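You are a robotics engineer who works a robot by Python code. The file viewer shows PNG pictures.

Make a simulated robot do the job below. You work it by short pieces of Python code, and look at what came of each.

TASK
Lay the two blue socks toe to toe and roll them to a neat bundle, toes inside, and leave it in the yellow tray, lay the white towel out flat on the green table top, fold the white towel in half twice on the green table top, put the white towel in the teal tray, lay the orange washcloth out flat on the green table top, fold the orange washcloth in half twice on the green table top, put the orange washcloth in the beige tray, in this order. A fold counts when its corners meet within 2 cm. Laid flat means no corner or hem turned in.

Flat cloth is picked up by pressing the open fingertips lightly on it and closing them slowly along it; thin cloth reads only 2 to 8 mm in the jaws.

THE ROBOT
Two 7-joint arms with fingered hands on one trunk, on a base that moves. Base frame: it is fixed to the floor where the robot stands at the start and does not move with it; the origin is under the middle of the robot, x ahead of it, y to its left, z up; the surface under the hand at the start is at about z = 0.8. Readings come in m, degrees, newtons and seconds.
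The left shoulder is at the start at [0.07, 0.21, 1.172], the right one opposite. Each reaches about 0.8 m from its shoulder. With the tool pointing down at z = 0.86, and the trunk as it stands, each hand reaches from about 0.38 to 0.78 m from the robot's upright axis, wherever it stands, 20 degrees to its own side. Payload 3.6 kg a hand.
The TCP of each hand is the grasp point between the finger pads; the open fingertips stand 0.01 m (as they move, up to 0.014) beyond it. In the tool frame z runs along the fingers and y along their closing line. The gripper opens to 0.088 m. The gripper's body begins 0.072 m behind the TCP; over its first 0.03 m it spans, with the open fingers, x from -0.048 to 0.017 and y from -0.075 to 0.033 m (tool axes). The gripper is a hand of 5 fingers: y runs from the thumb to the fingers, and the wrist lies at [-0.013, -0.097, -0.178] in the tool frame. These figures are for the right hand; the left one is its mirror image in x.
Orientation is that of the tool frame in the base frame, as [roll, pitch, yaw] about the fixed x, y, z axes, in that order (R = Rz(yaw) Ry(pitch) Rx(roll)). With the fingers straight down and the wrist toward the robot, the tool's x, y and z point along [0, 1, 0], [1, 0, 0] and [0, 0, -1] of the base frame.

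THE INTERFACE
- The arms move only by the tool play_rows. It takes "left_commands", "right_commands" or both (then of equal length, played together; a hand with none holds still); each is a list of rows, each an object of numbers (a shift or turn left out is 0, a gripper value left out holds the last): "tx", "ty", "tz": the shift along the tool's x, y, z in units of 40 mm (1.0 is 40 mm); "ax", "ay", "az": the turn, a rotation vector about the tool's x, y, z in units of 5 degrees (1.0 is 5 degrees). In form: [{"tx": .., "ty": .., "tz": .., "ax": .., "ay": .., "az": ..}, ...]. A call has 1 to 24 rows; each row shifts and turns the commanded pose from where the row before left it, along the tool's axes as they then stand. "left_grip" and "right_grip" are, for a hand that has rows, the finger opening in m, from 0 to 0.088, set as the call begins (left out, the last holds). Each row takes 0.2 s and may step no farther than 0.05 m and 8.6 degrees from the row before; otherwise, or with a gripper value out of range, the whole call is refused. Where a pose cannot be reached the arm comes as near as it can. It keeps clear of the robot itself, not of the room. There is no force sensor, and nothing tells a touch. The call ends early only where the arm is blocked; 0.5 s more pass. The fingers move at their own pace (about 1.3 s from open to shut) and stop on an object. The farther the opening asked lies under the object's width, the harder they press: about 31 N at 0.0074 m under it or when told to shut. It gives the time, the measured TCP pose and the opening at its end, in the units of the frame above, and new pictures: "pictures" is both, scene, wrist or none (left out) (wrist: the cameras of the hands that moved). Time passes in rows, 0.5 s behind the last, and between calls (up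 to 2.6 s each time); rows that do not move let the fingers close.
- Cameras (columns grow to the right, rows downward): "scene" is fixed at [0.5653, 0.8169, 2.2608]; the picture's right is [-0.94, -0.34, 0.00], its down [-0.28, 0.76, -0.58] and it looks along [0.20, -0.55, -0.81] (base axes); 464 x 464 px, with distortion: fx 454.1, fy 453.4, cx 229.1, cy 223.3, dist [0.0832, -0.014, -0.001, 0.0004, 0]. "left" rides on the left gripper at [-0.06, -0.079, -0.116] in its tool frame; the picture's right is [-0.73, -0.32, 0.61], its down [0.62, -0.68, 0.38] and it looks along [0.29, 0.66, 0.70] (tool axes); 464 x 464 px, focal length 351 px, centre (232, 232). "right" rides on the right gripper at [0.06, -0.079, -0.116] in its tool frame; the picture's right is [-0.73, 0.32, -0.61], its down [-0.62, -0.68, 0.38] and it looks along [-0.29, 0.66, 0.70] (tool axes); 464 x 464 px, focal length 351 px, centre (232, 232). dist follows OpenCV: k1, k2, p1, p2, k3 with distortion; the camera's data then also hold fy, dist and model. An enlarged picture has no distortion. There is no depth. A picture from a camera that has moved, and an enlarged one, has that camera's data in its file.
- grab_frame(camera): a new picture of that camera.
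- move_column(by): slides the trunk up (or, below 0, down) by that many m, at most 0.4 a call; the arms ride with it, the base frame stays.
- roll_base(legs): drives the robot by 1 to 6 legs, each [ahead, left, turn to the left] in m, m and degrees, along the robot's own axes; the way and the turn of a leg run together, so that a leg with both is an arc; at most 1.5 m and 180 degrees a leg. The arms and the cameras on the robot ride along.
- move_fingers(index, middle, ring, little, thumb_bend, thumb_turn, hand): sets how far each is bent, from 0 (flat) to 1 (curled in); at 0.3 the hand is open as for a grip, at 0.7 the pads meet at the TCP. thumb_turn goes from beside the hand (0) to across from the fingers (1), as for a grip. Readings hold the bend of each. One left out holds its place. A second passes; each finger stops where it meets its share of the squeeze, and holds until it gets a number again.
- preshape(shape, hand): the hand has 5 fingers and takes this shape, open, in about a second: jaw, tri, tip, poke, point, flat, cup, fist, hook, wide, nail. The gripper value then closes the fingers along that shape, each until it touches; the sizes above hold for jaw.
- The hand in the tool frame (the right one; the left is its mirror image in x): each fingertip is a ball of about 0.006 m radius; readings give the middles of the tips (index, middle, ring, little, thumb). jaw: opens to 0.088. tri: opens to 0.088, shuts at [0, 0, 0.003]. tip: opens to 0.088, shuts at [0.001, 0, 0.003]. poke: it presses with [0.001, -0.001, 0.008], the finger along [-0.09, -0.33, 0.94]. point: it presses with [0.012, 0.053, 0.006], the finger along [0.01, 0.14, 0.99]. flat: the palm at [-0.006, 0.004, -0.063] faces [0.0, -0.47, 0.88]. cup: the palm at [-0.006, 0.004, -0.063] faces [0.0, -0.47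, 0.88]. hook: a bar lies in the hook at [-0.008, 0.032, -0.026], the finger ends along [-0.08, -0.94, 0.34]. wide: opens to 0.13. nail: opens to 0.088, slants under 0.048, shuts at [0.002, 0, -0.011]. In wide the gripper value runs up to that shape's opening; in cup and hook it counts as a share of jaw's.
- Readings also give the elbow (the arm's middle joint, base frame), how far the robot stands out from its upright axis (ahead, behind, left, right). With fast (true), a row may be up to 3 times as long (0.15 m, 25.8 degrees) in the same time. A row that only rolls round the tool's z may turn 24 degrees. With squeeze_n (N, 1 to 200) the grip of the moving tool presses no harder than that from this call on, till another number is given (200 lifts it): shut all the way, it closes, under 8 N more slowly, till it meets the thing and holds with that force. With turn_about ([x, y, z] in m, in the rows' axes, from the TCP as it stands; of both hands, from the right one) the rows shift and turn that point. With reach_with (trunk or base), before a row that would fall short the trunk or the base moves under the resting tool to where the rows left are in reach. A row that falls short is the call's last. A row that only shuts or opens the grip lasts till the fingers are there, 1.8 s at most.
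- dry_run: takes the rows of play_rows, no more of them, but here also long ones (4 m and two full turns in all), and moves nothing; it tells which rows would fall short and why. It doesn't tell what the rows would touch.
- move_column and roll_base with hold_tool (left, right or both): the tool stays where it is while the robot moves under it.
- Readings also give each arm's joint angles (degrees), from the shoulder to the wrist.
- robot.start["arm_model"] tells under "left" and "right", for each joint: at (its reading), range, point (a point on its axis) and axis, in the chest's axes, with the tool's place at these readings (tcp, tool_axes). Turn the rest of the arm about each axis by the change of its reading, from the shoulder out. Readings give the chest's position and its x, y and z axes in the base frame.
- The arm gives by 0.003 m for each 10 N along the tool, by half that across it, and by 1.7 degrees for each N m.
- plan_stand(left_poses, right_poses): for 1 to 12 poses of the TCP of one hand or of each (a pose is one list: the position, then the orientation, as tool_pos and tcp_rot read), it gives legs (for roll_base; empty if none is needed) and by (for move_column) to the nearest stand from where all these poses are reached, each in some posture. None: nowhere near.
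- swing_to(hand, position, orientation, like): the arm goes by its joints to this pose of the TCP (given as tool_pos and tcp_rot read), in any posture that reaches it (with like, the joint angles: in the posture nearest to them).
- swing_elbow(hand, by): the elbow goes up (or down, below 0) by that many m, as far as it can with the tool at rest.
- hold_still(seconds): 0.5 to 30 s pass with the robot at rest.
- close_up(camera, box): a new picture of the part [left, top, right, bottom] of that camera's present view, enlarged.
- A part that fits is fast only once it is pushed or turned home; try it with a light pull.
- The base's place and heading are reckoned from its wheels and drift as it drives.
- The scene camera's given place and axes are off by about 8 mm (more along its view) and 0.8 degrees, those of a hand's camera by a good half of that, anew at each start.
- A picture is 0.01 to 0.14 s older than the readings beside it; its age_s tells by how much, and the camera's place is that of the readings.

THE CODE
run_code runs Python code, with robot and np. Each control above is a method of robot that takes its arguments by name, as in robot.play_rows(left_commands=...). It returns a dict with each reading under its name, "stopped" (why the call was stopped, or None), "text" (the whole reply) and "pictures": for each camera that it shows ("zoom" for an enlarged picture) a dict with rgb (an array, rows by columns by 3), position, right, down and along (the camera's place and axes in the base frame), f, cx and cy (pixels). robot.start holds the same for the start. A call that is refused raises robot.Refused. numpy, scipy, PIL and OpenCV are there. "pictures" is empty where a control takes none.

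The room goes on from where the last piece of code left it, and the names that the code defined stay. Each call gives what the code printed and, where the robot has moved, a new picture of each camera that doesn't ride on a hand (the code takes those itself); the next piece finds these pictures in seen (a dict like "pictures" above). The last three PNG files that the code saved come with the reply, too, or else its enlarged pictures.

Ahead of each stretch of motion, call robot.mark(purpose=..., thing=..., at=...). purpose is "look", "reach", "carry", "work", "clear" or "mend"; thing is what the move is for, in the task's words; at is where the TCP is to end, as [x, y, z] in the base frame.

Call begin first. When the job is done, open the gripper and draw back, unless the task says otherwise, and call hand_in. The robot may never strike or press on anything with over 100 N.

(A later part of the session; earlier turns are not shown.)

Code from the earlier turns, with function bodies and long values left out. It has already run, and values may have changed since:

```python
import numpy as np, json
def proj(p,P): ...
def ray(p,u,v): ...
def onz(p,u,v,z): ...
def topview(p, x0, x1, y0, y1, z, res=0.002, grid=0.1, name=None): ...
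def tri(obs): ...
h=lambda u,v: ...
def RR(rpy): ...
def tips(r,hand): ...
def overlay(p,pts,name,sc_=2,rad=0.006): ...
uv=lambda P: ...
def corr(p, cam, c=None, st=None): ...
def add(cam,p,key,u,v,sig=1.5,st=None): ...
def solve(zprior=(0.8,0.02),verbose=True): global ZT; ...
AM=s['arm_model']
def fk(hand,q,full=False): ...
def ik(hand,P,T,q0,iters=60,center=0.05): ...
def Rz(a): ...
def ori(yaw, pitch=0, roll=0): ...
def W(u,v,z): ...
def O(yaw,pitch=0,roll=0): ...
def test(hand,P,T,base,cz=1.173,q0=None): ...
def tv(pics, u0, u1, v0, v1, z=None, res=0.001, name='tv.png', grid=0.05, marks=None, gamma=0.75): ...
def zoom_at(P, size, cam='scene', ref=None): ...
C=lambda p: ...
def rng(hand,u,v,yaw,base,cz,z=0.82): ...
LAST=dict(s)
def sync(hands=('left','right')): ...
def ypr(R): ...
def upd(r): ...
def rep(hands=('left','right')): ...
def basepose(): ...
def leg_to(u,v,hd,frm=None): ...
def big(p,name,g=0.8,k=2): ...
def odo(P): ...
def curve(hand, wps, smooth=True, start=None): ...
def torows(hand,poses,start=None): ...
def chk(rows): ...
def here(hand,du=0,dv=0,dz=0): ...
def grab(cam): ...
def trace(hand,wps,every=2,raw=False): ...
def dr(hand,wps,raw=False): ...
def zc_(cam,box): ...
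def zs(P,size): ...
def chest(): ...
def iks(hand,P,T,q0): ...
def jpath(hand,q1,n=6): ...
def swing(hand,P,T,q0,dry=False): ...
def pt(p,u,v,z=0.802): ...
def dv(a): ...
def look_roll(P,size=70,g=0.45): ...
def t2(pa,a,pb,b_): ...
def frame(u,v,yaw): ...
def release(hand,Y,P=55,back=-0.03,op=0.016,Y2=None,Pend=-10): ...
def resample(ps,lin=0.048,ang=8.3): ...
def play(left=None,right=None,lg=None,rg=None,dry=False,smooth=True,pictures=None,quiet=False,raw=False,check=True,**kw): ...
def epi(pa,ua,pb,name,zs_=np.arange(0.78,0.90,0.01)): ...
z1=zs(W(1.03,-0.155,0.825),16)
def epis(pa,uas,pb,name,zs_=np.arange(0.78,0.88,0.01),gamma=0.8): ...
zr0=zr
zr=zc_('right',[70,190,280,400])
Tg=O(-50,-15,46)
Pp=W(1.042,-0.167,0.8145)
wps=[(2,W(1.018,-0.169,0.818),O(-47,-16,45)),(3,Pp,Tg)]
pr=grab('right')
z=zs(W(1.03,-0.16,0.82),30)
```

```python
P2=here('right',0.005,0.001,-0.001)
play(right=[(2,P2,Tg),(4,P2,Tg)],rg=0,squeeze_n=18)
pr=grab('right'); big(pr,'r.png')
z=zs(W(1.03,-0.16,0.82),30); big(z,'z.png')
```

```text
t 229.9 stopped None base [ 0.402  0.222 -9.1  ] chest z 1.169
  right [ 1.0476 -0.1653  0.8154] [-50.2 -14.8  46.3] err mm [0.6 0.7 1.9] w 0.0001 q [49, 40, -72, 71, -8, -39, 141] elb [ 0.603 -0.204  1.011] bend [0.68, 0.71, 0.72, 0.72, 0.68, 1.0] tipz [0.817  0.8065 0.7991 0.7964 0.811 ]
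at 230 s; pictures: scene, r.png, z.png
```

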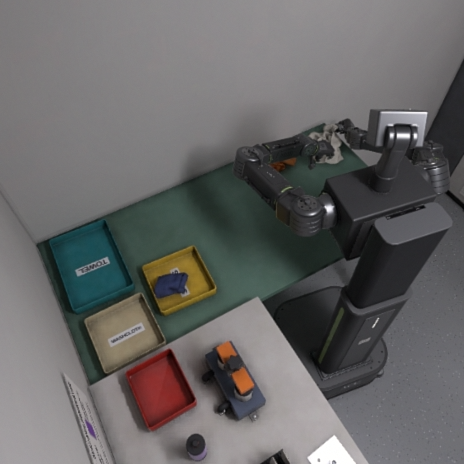

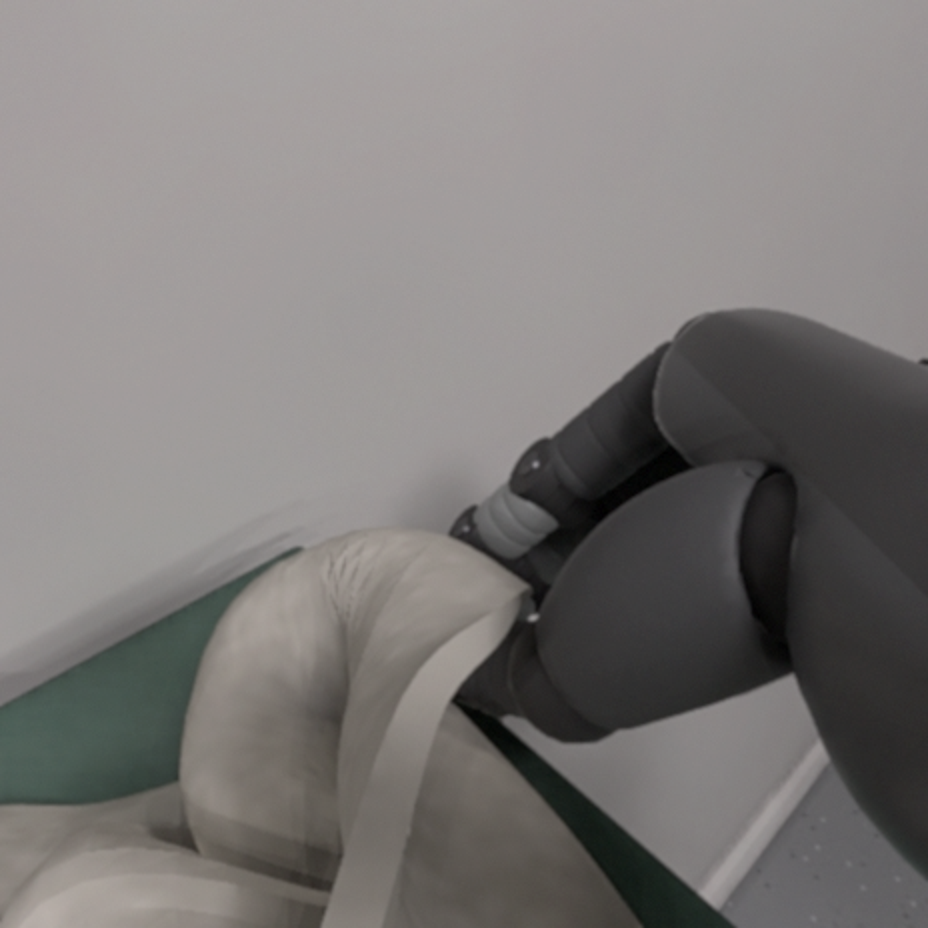

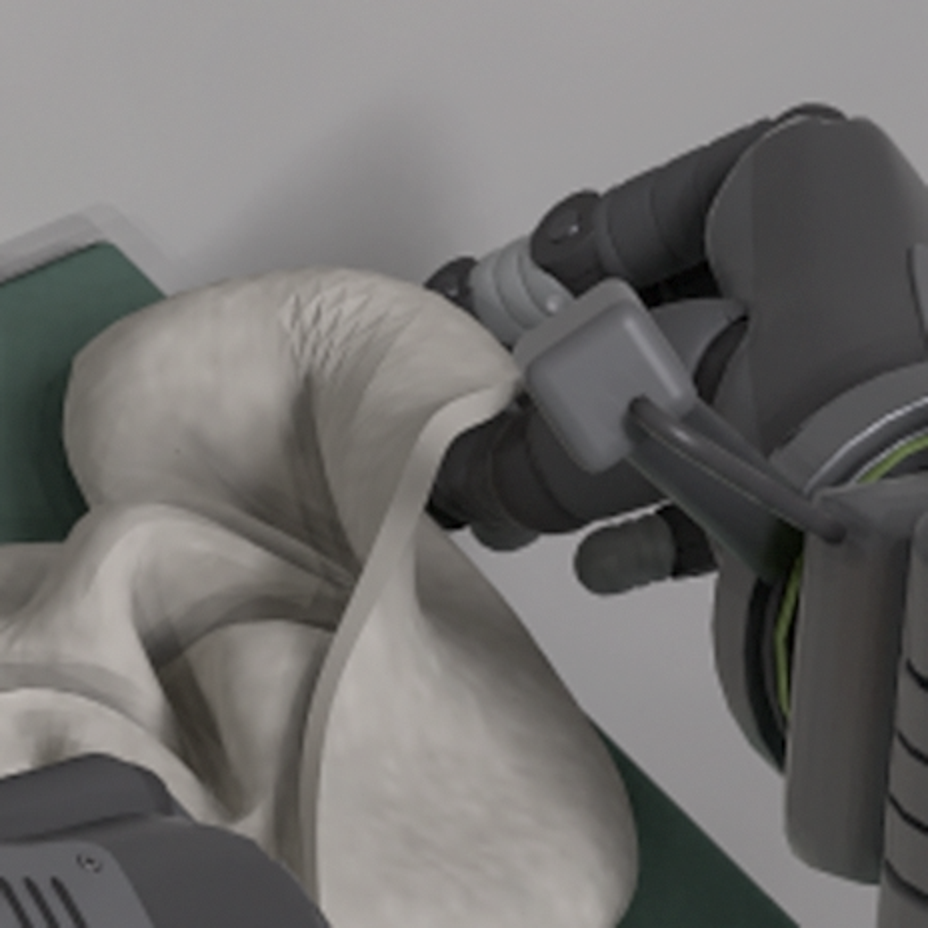

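```python
def armgeo(hand):
    a=AM[hand];p=np.array(a['point']);S=p[1];Wp=p[5];E=p[3]
    Tt=np.array(a['tool_axes']).T
    return S,E,Wp,Tt.T@(Wp-np.array(a['tcp'])),Tt.T@np.array(a['axis'][6])
for hd in('left','right'):
    S,E,Wp,wt,ax=armgeo(hd);print(hd,S,np.linalg.norm(E-S),np.linalg.norm(Wp-E),wt.round(3),ax.round(3))
L1,L2=0.306,0.293
def score(hand,P,T,base,cz):
    # returns (best wrist bend deg, reach, elbow uv) over elbow swivel, elbow kept outside/below
    S,_,_,wt,ax=armgeo(hand);Rb=Rz(base[2]-40);c=W(base[0],base[1],cz)
    Pw=Rb.T@(P+T@wt-c);a=-(Rb.T@T@ax);d=Pw-S;D=np.linalg.norm(d)
    if D>0.59 or D<0.22 or np.hypot(Pw[0],Pw[1])<0.24: return 999,D,None
    n=d/D;x=(L1**2-L2**2+D*D)/(2*D);r=np.sqrt(max(0,L1**2-x*x))
    e1=np.array([0,0,-1.]);e1-=n*(e1@n);e1/=np.linalg.norm(e1);sg=1 if hand=='left' else -1
    e2=np.cross(n,e1)*sg
    if e2@np.cross([0,0,1.],n)*sg<0:e2=-e2
    best=(999,D,None)
    for ph in np.radians(np.arange(10,131,10)):
        E=S+n*x+r*(np.cos(ph)*e1+np.sin(ph)*e2)
        if E[0]<0.2 and sg*E[1]<0.2: continue
        Ew=c+Rb@E
        if Ew[2]<0.93: continue
        b=np.degrees(np.arccos((Pw-E)@a/np.linalg.norm(Pw-E)))
        if b<best[0]:best=(b,D,uv(Ew))
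    return best
def show(hand,u,v,z,yaws,base,cz,pitch=0,roll=0):
    return ' '.join('%d:%s'%(y,('%d/%.2f'%score(hand,W(u,v,z),O(y,pitch,roll),base,cz)[:2])) for y in yaws)
for base in [(0.25,0.15,0),(0.28,0.2,10),(0.3,0.18,20),(0.25,0.1,15)]:
    print(base)
    for cz,z,v,p in [(1.38,1.33,-0.03,-25),(1.17,0.82,0.43,0),(1.17,0.81,-0.06,0)]:
        print('  L',v,z,show('left',0.6,v,z,(-90,-60,-30,0),base,cz,p))
        print('  R',v,z,show('right',0.87,v,z,(0,30,60,90),base,cz,p))
```

```text
left [0.0677 0.212  0.    ] 0.3081312382735642 0.2926882812823226 [ 0.013 -0.097 -0.178] [ 0.    -0.602 -0.799]
right [ 0.0677 -0.2086  0.0006] 0.30820376376676517 0.2927683896871382 [-0.013 -0.097 -0.178] [-0.     0.602  0.799]
(0.25, 0.15, 0)
  L -0.03 1.33 -90:11/0.38 -60:31/0.33 -30:999/0.34 0:97/0.40
  R -0.03 1.33 0:91/0.40 30:94/0.43 60:87/0.50 90:71/0.58
  L 0.43 0.82 -90:35/0.38 -60:13/0.34 -30:16/0.30 0:46/0.27
  R 0.43 0.82 0:999/0.68 30:999/0.66 60:999/0.67 90:999/0.71
  L -0.06 0.81 -90:11/0.48 -60:27/0.45 -30:48/0.45 0:65/0.48
  R -0.06 0.81 0:115/0.49 30:110/0.51 60:101/0.55 90:999/0.60
(0.28, 0.2, 10)
  L -0.03 1.33 -90:12/0.42 -60:31/0.38 -30:999/0.40 0:94/0.46
  R -0.03 1.33 0:83/0.34 30:86/0.38 60:79/0.46 90:62/0.54
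  L 0.43 0.82 -90:27/0.36 -60:5/0.32 -30:28/0.28 0:56/0.26
  R 0.43 0.82 0:999/0.59 30:126/0.57 60:128/0.59 90:999/0.62
  L -0.06 0.81 -90:17/0.52 -60:25/0.50 -30:46/0.51 0:64/0.54
  R -0.06 0.81 0:114/0.44 30:115/0.47 60:90/0.51 90:79/0.56
(0.3, 0.18, 20)
  L -0.03 1.33 -90:15/0.43 -60:999/0.38 -30:999/0.39 0:93/0.45
  R -0.03 1.33 0:75/0.29 30:81/0.33 60:75/0.41 90:60/0.50
  L 0.43 0.82 -90:32/0.39 -60:8/0.34 -30:22/0.30 0:50/0.28
  R 0.43 0.82 0:106/0.56 30:117/0.54 60:119/0.55 90:114/0.58
  L -0.06 0.81 -90:17/0.52 -60:23/0.50 -30:44/0.50 0:62/0.53
  R -0.06 0.81 0:115/0.39 30:118/0.42 60:101/0.46 90:72/0.51
(0.25, 0.1, 15)
  L -0.03 1.33 -90:22/0.41 -60:19/0.35 -30:999/0.34 0:999/0.39
  R -0.03 1.33 0:83/0.35 30:88/0.37 60:84/0.45 90:69/0.53
  L 0.43 0.82 -90:47/0.44 -60:24/0.40 -30:6/0.36 0:33/0.32
  R 0.43 0.82 0:999/0.67 30:999/0.64 60:999/0.65 90:999/0.68
  L -0.06 0.81 -90:15/0.49 -60:20/0.46 -30:43/0.45 0:60/0.48
  R -0.06 0.81 0:112/0.44 30:117/0.46 60:100/0.50 90:84/0.55
at 230 s; pictures: none, as the robot has not moved
```

```python
GEO={hd:armgeo(hd) for hd in('left','right')}
def score(hand,P,T,base,cz):
    S,_,_,wt,ax=GEO[hand];ax=ax*np.sign(ax[2]);Rb=Rz(base[2]-40);c=W(base[0],base[1],cz)
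    Pw=Rb.T@(P+T@wt-c);a=Rb.T@T@ax;d=Pw-S;D=np.linalg.norm(d)
    if D>0.595 or D<0.21 or np.hypot(Pw[0],Pw[1])<0.22: return 999,D,None
    n=d/D;x=(L1**2-L2**2+D*D)/(2*D);r=np.sqrt(max(0,L1**2-x*x))
    e1=np.array([0,0,-1.]);e1-=n*(e1@n);e1/=np.linalg.norm(e1);sg=1 if hand=='left' else -1
    e2=np.cross(n,e1)
    if e2@np.cross([0,0,1.],n)*sg<0:e2=-e2
    best=(999,D,None)
    for ph in np.radians(np.arange(10,131,10)):
        E=S+n*x+r*(np.cos(ph)*e1+np.sin(ph)*e2)
        if E[0]<0.2 and sg*E[1]<0.2: continue
        Ew=c+Rb@E
        if Ew[2]<0.93: continue
        b=np.degrees(np.arccos((Pw-E)@a/np.linalg.norm(Pw-E)))
        if b<best[0]:best=(b,D,uv(Ew))
    return best
for base in [(0.25,0.15,0),(0.28,0.2,10),(0.3,0.18,20),(0.28,0.17,15),(0.25,0.22,15)]:
    print(base)
    for cz,z,v,p in [(1.38,1.33,-0.03,-25),(1.12,0.82,0.43,0),(1.17,0.81,-0.06,0)]:
        print('  L',v,z,show('left',0.6,v,z,(-90,-60,-30,0),base,cz,p))
        print('  R',v,z,show('right',0.87,v,z,(0,30,60,90),base,cz,p))
```

```text
(0.25, 0.15, 0)
  L -0.03 1.33 -90:11/0.38 -60:31/0.33 -30:69/0.34 0:97/0.40
  R -0.03 1.33 0:38/0.40 30:8/0.43 60:45/0.50 90:92/0.58
  L 0.43 0.82 -90:39/0.36 -60:16/0.32 -30:15/0.27 0:43/0.24
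  R 0.43 0.82 0:999/0.67 30:999/0.65 60:999/0.66 90:999/0.70
  L -0.06 0.81 -90:11/0.48 -60:27/0.45 -30:48/0.45 0:65/0.48
  R -0.06 0.81 0:26/0.49 30:15/0.51 60:40/0.55 90:999/0.60
(0.28, 0.2, 10)
  L -0.03 1.33 -90:12/0.42 -60:31/0.38 -30:67/0.40 0:94/0.46
  R -0.03 1.33 0:33/0.34 30:9/0.38 60:47/0.46 90:86/0.54
  L 0.43 0.82 -90:30/0.34 -60:9/0.30 -30:25/0.25 0:54/0.23
  R 0.43 0.82 0:54/0.58 30:35/0.56 60:30/0.57 90:999/0.61
  L -0.06 0.81 -90:17/0.52 -60:25/0.50 -30:46/0.51 0:64/0.54
  R -0.06 0.81 0:25/0.44 30:10/0.47 60:35/0.51 90:63/0.56
(0.3, 0.18, 20)
  L -0.03 1.33 -90:15/0.43 -60:28/0.38 -30:999/0.39 0:93/0.45
  R -0.03 1.33 0:35/0.29 30:7/0.33 60:44/0.41 90:79/0.50
  L 0.43 0.82 -90:35/0.37 -60:12/0.32 -30:20/0.28 0:48/0.25
  R 0.43 0.82 0:57/0.55 30:37/0.52 60:23/0.53 90:40/0.57
  L -0.06 0.81 -90:17/0.52 -60:23/0.50 -30:44/0.50 0:62/0.53
  R -0.06 0.81 0:30/0.39 30:7/0.42 60:27/0.46 90:53/0.51
(0.28, 0.17, 15)
  L -0.03 1.33 -90:15/0.42 -60:28/0.37 -30:999/0.38 0:93/0.44
  R -0.03 1.33 0:37/0.32 30:5/0.36 60:43/0.44 90:81/0.52
  L 0.43 0.82 -90:37/0.37 -60:13/0.32 -30:18/0.28 0:47/0.25
  R 0.43 0.82 0:55/0.58 30:36/0.56 60:30/0.57 90:999/0.61
  L -0.06 0.81 -90:16/0.51 -60:23/0.49 -30:44/0.49 0:62/0.52
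  R -0.06 0.81 0:29/0.42 30:8/0.45 60:29/0.49 90:57/0.54
(0.25, 0.22, 15)
  L -0.03 1.33 -90:20/0.47 -60:25/0.43 -30:60/0.44 0:88/0.50
  R -0.03 1.33 0:27/0.35 30:15/0.40 60:53/0.49 90:95/0.57
  L 0.43 0.82 -90:33/0.38 -60:10/0.33 -30:24/0.29 0:50/0.27
  R 0.43 0.82 0:52/0.57 30:33/0.55 60:29/0.57 90:999/0.61
  L -0.06 0.81 -90:28/0.57 -60:22/0.54 -30:41/0.55 0:65/0.58
  R -0.06 0.81 0:21/0.46 30:14/0.49 60:41/0.53 90:72/0.58
at 230 s; pictures: none, as the robot has not moved
```

```python
Pn=W(0.995,-0.205,0.878)
robot.mark(purpose='work',thing='white towel',at=[float(x) for x in Pn])
wps=[(2,W(1.04,-0.178,0.84),O(-42,-14,42)),(5,Pn,O(-10,-10,22))]
play(right=wps)
pr=grab('right'); big(pr,'r.png');pl=grab('left');big(pl,'l.png')
z=zs(W(0.95,-0.1,0.83),70); big(z,'z.png')
```

```text
t 232.3 stopped None base [ 0.402  0.222 -9.1  ] chest z 1.1695
  right [ 0.9937 -0.2059  0.8803] [-10.  -10.3  22.4] err mm [-1.3 -0.9  2.3] w 0.0001 q [104, 48, -145, 75, 34, 4, 108] elb [ 0.614 -0.247  1.2  ] bend [0.7, 0.71, 0.72, 0.72, 0.7, 1.0] tipz [0.8783 0.8732 0.8721 0.8759 0.8761]
at 233 s; pictures: scene, r.png, l.png, z.png
```

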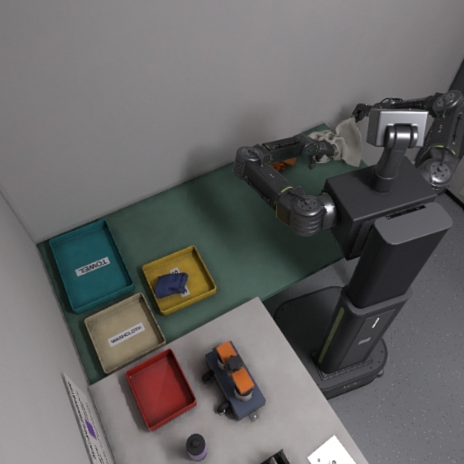

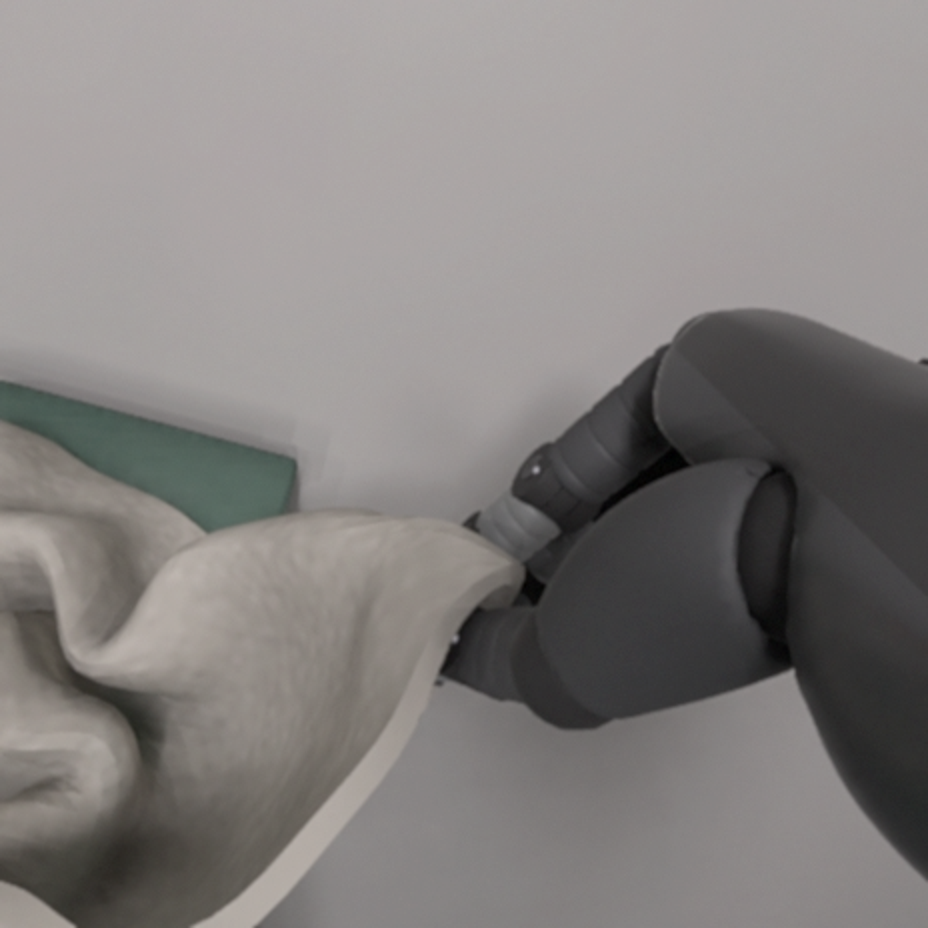

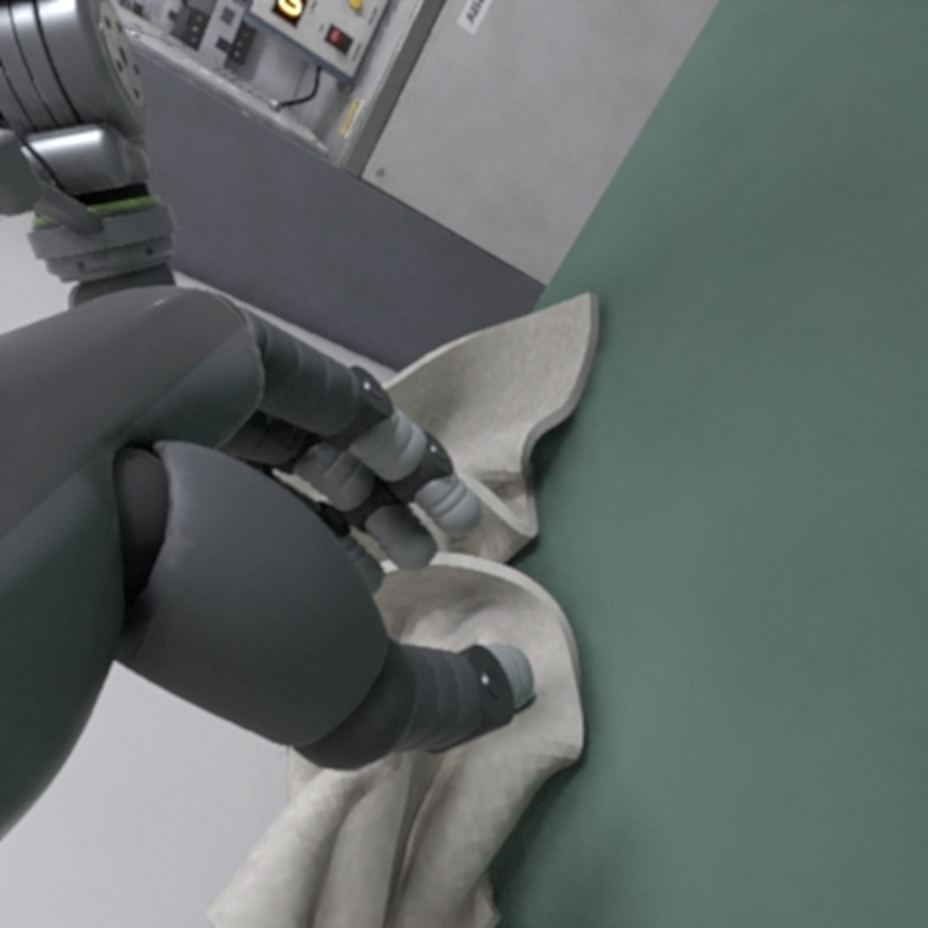

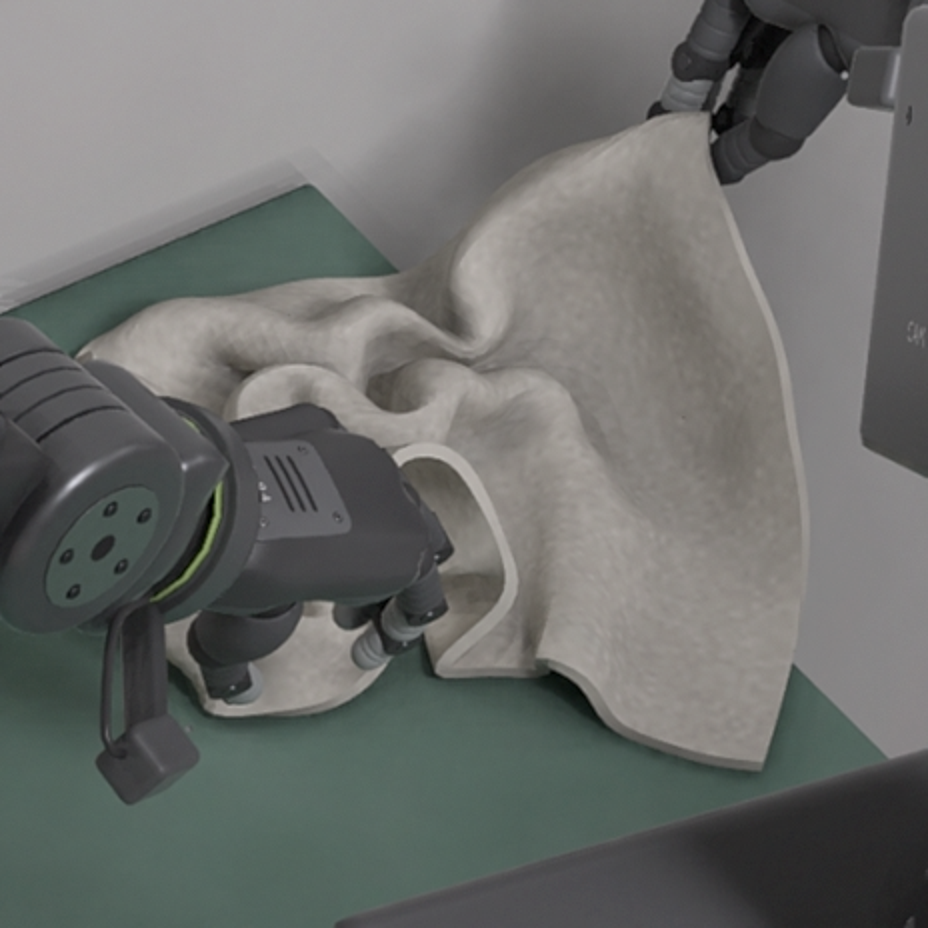

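```python
zz=zs(W(0.995,-0.205,0.878),22); overlay(zz,tips(LAST,'right'),'z.png')
zr=zc_('right',[180,220,320,360]); big(zr,'zr.png',0.7)
print('t1',t2(z,(765,768),pl,(595,295)), pt(z,765,770,0.801))
print('hem2',t2(z,(612,728),pl,(570,415)), t2(z,(545,660),pl,(525,445)))
print(LAST['right_fingertips'])
zl=zc_('left',[170,120,340,290]); big(zl,'zl.png')
```

```text
t1 (array([ 0.817, -0.127,  0.795]), 0.0004) [ 0.813 -0.122]
hem2 (array([ 0.86 , -0.1  ,  0.789]), 0.001) (array([ 0.875, -0.079,  0.815]), 0.0016)
[[0.0042, 0.003, 0.0045], [-0.0077, 0.0013, 0.0048], [-0.0231, -0.0013, -0.0009], [-0.0358, -0.0003, -0.0102], [0.0004, -0.0093, 0.0031]]
at 233 s; pictures: z.png, zr.png, zl.png
```

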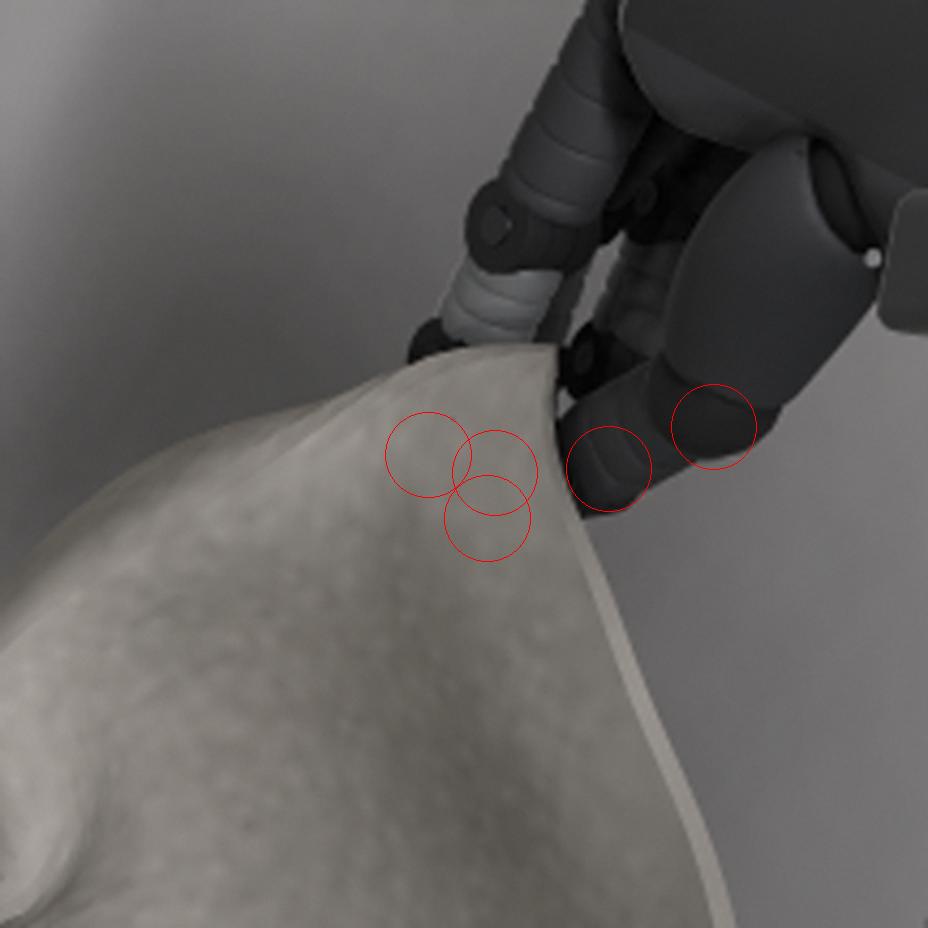

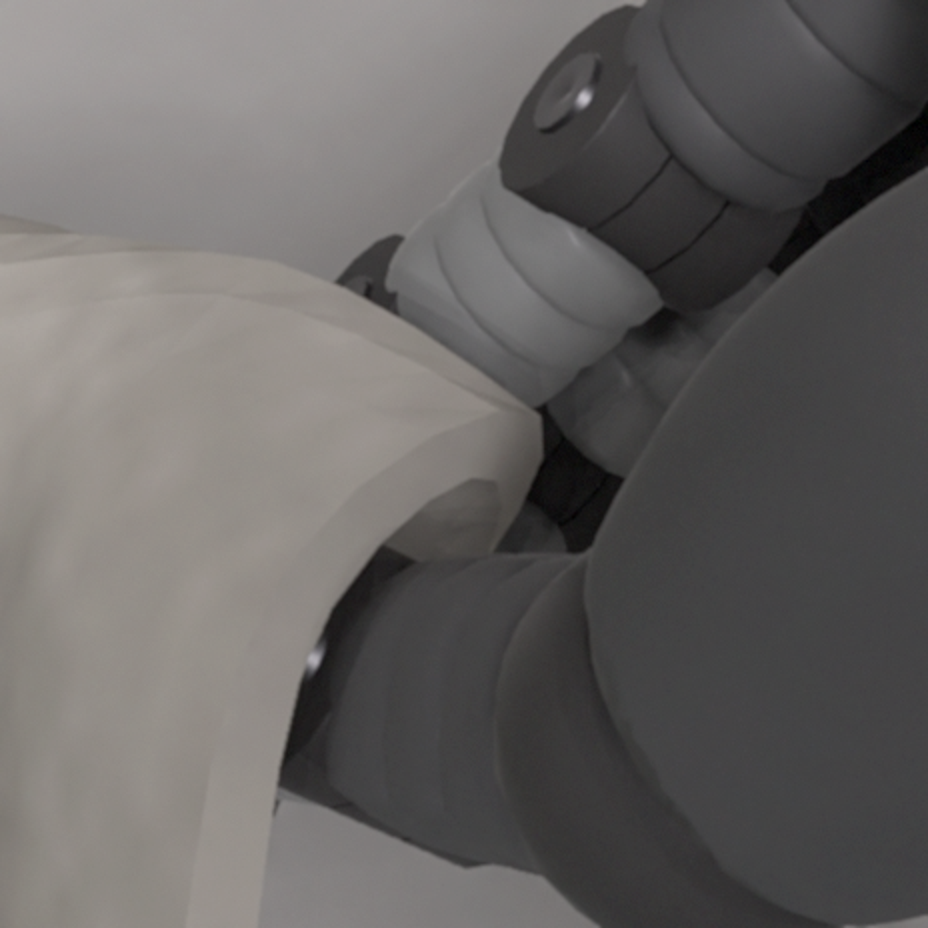

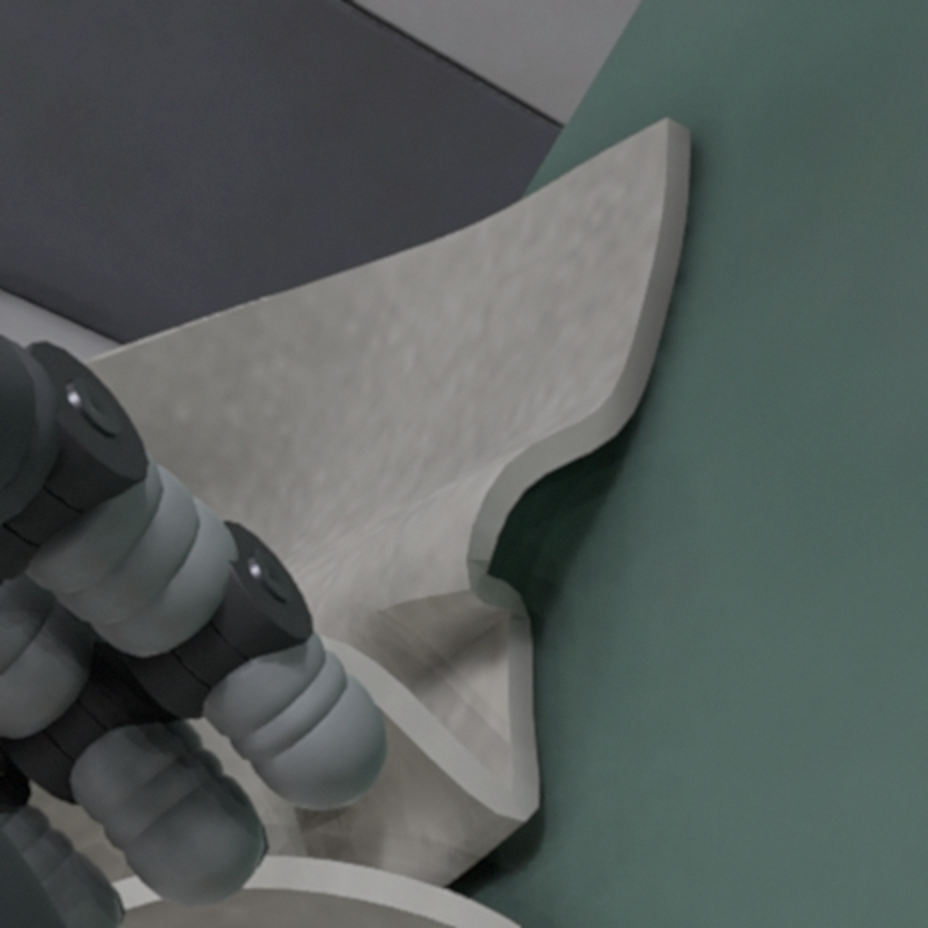

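```python
z2=zs(W(0.85,-0.11,0.80),36)
tv([z2],0.76,0.96,-0.2,0.0,z=0.803,res=0.00025,grid=0.02,name='tv.png')
tv([zl],0.76,0.96,-0.2,0.0,z=0.803,res=0.00025,grid=0.02,name='tv2.png')
print(pt(zl,668,120,0.804),pt(zl,690,130,0.7995))
```

```text
[ 0.815 -0.122] [ 0.814 -0.123]
at 233 s; pictures: tv.png, tv2.png
```

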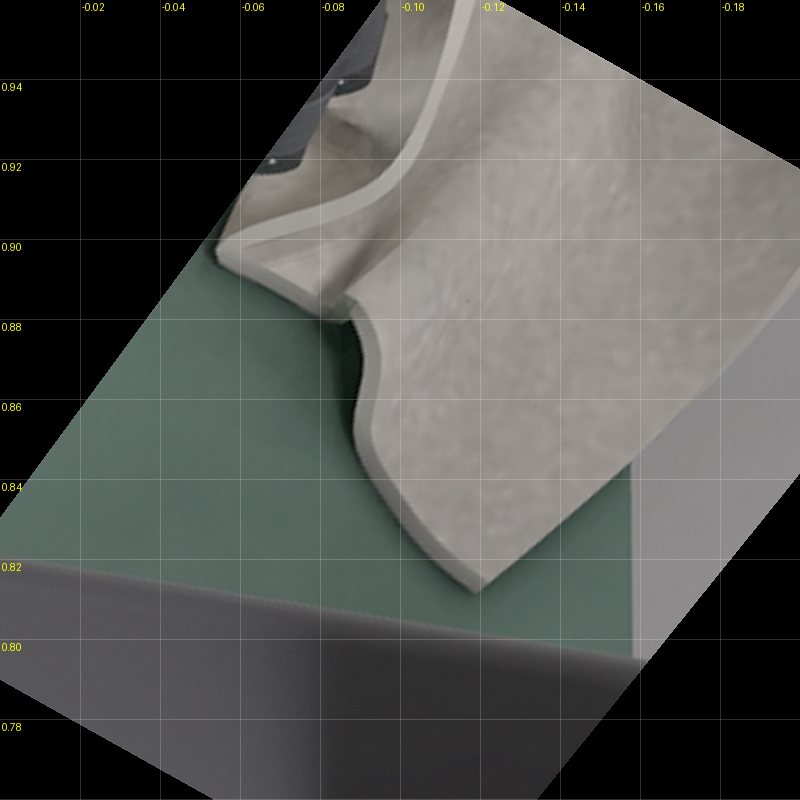

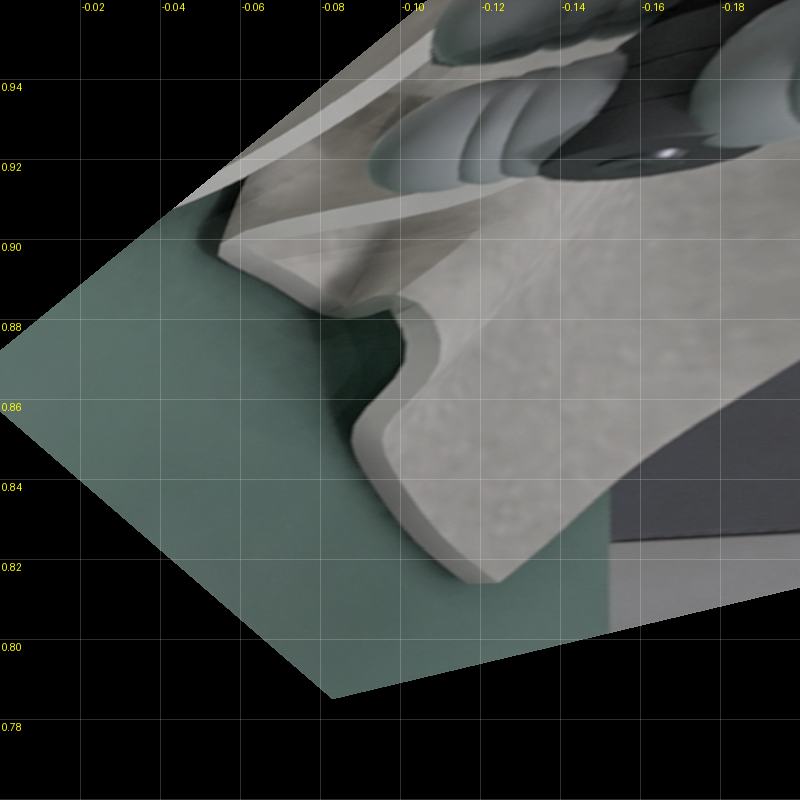

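```python
Pl=W(0.830,-0.128,0.809); Tl=O(-122,0,0)
robot.mark(purpose='reach',thing='white towel',at=[float(x) for x in Pl])
wps=[(4,W(0.838,-0.09,0.858),O(-116,-4,4)),(2,W(0.830,-0.127,0.828),Tl),(2,Pl,Tl)]
print(dr('left',wps)); trace('left',wps,2)
```

```text
left hand would fall short: row 5, 6, 7, 8 (row 5: the arm would meet the robot's body; short by 0.012 m and 2.0 degrees; no clear posture reaches the last pose from here; it does with the base 0.071 m ahead and -0.071 to the left; it does with the tool turned
2 [ 75.   3. -94.  73.  97. -38. -42.] 0.0 0.0 elb [0.797 0.358 1.086] wr [0.873 0.081 1.032]
4 [ 71. -15. -86.  44. 103. -55. -61.] 0.0 0.0 elb [0.758 0.267 1.075] wr [0.886 0.008 1.029]
5 [ 71. -23. -90.  31. 110. -56. -68.] 0.007 1.8 elb [0.735 0.23  1.082] wr [ 0.88  -0.016  1.019]
6 [ 71. -23. -96.  31. 114. -53. -69.] 0.023 6.0 elb [0.735 0.23  1.08 ] wr [ 0.876 -0.015  1.007]
7 [ 66. -23. -82.  31.  97. -57. -68.] 0.024 6.3 elb [0.727 0.232 1.061] wr [ 0.874 -0.013  0.997]
8 [ 69. -23. -97.  31. 114. -51. -70.] 0.027 6.5 elb [0.731 0.231 1.071] wr [ 0.872 -0.012  0.988]
at 233 s; pictures: scene
```

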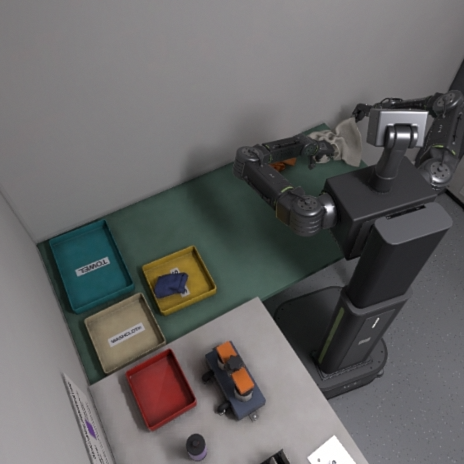

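```python
for yaw in (-105,-115,-125):
    for pitch,roll in ((0,15),(0,25),(-5,20),(0,32)):
        T=O(yaw,pitch,roll)
        wps=[(4,W(0.838,-0.09,0.858),T),(2,W(0.830,-0.127,0.828),T),(2,Pl,T)]
        print(yaw,pitch,roll,dr('left',wps)[:130], test('left',Pl,T,basepose(),1.17,LAST['left_joint angles'])[0])
```

```text
-105 0 15 every row is in reach [ 64. -22. -90.  42.  77. -40. -41.]
-105 0 25 every row is in reach [ 62. -18. -91.  53.  56. -37. -27.]
-105 -5 20 every row is in reach [ 63. -17. -91.  50.  72. -34. -38.]
-105 0 32 every row is in reach [ 60. -16. -92.  58.  41. -37. -18.]
-115 0 15 every row is in reach [ 65. -23. -90.  37.  91. -43. -61.]
-115 0 25 every row is in reach [ 63. -18. -91.  49.  74. -36. -49.]
-115 -5 20 every row is in reach [ 62. -19. -88.  43.  89. -38. -64.]
-115 0 32 every row is in reach [ 62. -15. -92.  56.  60. -32. -40.]
-125 0 15 left hand would fall short: row 6, 7, 8 (row 6: joint 2 at its end (1 is at the shoulder); short by 0.005 m and 0.0 degrees; the l [ 66. -23. -90.  34. 100. -46. -76.]
-125 0 25 every row is in reach [ 63. -20. -89.  43.  89. -40. -73.]
-125 -5 20 every row is in reach [ 64. -23. -88.  32. 105. -44. -87.]
-125 0 32 every row is in reach [ 62. -15. -91.  52.  80. -33. -66.]
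at 233 s; pictures: scene
```

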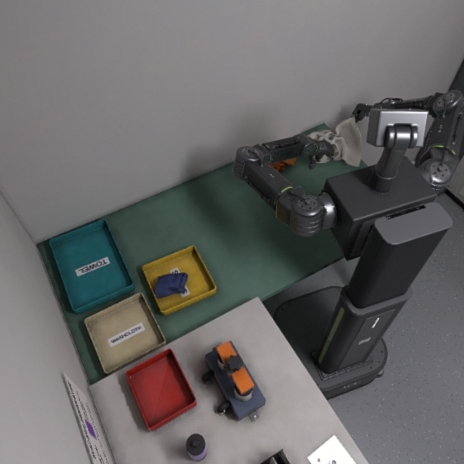

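```python
Pl=W(0.830,-0.128,0.8095); Tl=O(-118,0,20)
robot.mark(purpose='reach',thing='white towel',at=[float(x) for x in Pl])
wps=[(4,W(0.836,-0.095,0.855),O(-114,-3,19)),(2,W(0.830,-0.127,0.826),Tl),(2,Pl,Tl)]
play(left=wps)
pl=grab('left');big(pl,'l.png')
z=zs(W(0.85,-0.12,0.82),50); big(z,'z.png')
```

```text
t 235.3 stopped None base [ 0.402  0.222 -9.1  ] chest z 1.1684
  left [ 0.8299 -0.1284  0.811 ] [-118.    0.   20.] err mm [-0.1 -0.4  1.5] w 0.0281 q [67, -19, -94, 46, 88, -39, -58] elb [0.739 0.249 1.056] bend [0.58, 0.57, 0.57, 0.57, 0.58, 1.0] tipz [0.8062 0.8111 0.8194 0.8321 0.8097]
at 235 s; pictures: scene, l.png, z.png
```

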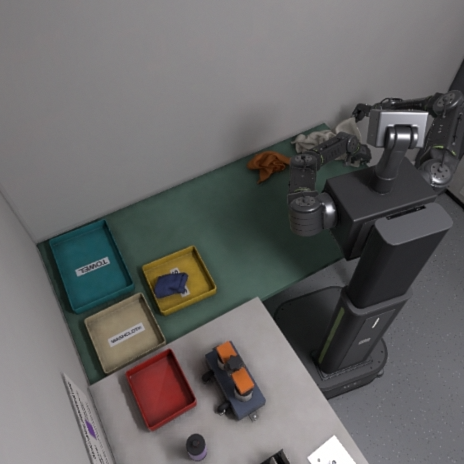

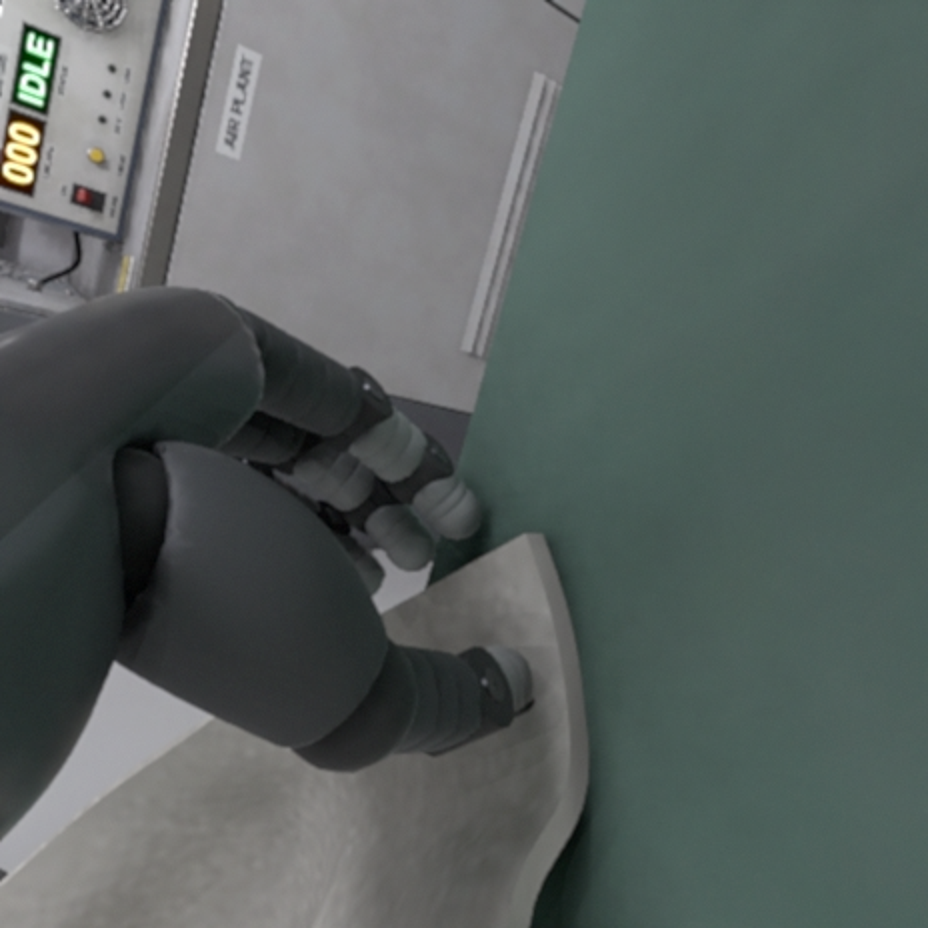

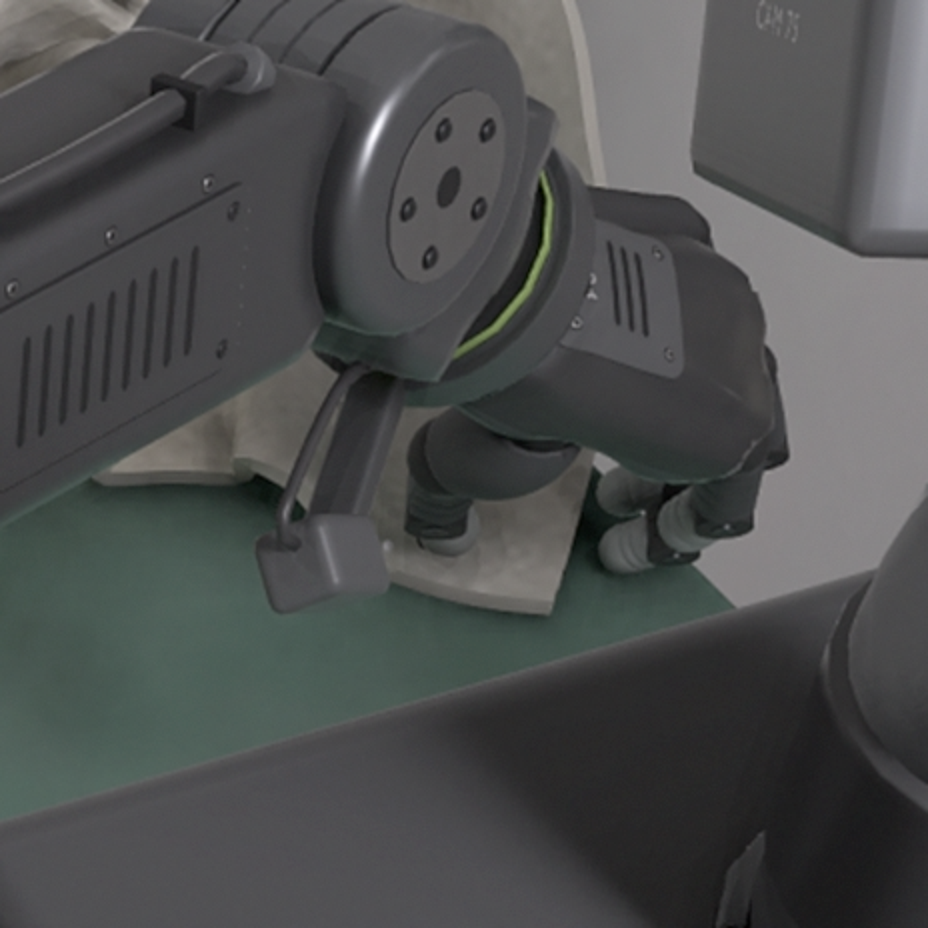

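```python
P2=here('left',0,0,-0.0008)
play(left=[(5,P2,Tl)],lg=0,squeeze_n=20)
pl=grab('left');zl=zc_('left',[170,220,340,390]);big(zl,'l.png')
z=zs(W(0.83,-0.12,0.81),30); big(z,'z.png')
```

```text
t 237.4 stopped None base [ 0.402  0.222 -9.1  ] chest z 1.1682
  left [ 0.8294 -0.1302  0.811 ] [-1.18e+02 -1.00e-01  2.00e+01] err mm [-0.6 -2.2  2.3] w 0.0002 q [66, -19, -93, 46, 88, -39, -58] elb [0.737 0.25  1.051] bend [0.71, 0.72, 0.72, 0.72, 0.7, 1.0] tipz [0.807  0.8115 0.8178 0.833  0.81  ]
at 238 s; pictures: scene, l.png, z.png
```

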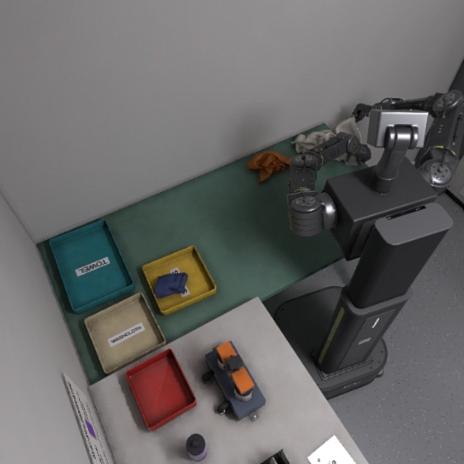

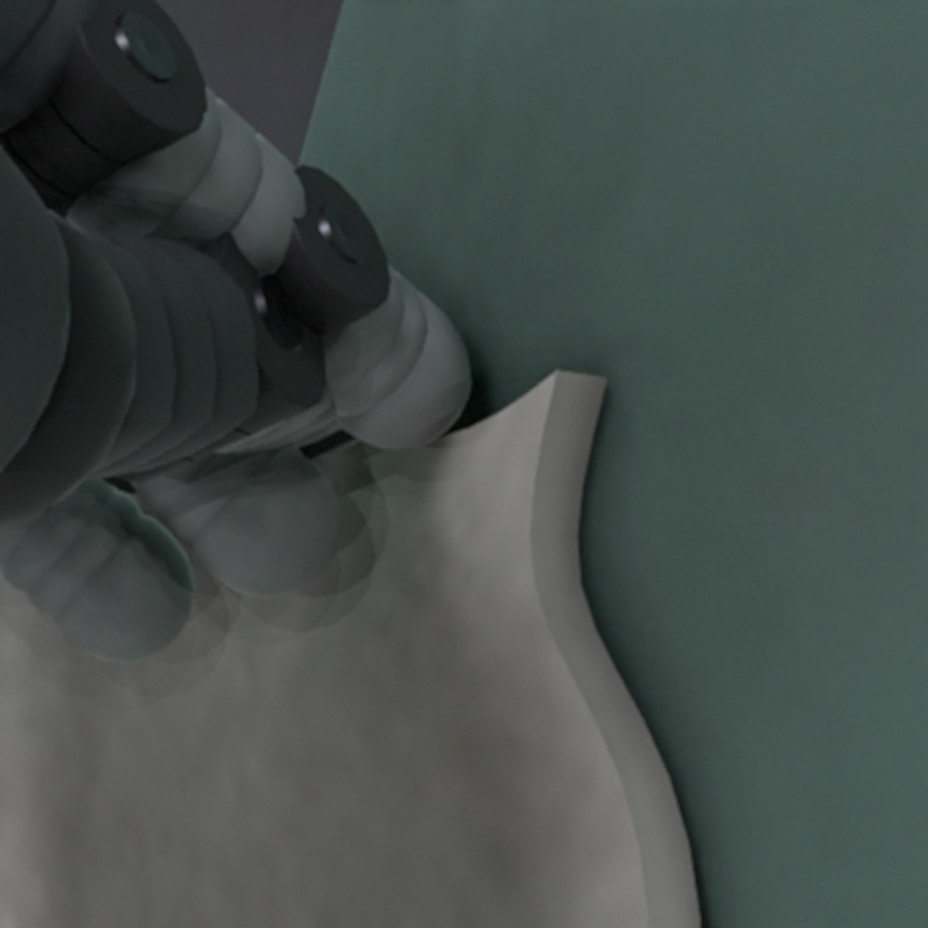

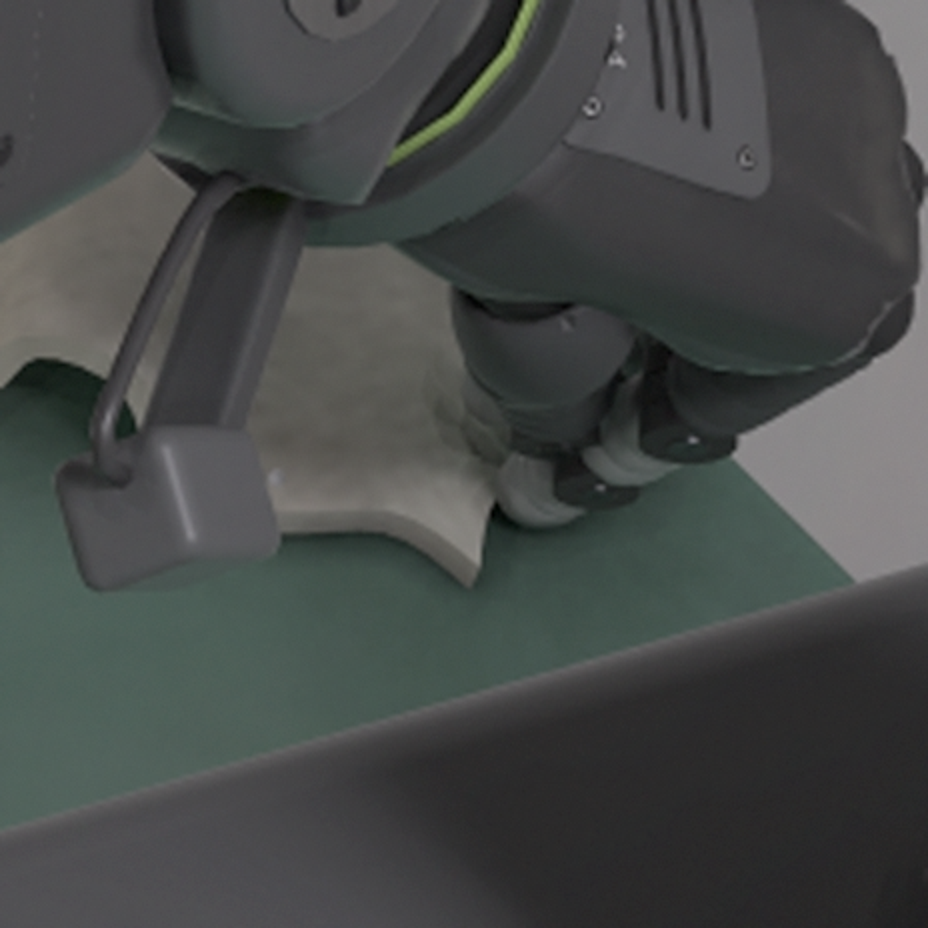

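```python
print(LAST['left_fingertips']);print([uv(t) for t in tips(LAST,'left')])
zl2=zc_('left',[195,270,275,350]);overlay(zl2,tips(LAST,'left'),'l2.png');big(zl2,'l.png',0.5)
z=zs(W(0.83,-0.125,0.81),14); big(z,'z.png',0.5)
```

```text
[[-0.0049, 0.0, 0.0025], [0.0104, -0.0026, 0.0032], [0.0226, -0.0018, 0.001], [0.0361, -0.0004, -0.0103], [0.0004, 0.0055, 0.0012]]
[array([ 0.826, -0.128,  0.807]), array([ 0.84 , -0.133,  0.812]), array([ 0.849, -0.139,  0.818]), array([ 0.856, -0.144,  0.833]), array([ 0.828, -0.135,  0.81 ])]
at 241 s; pictures: l2.png, l.png, z.png
```

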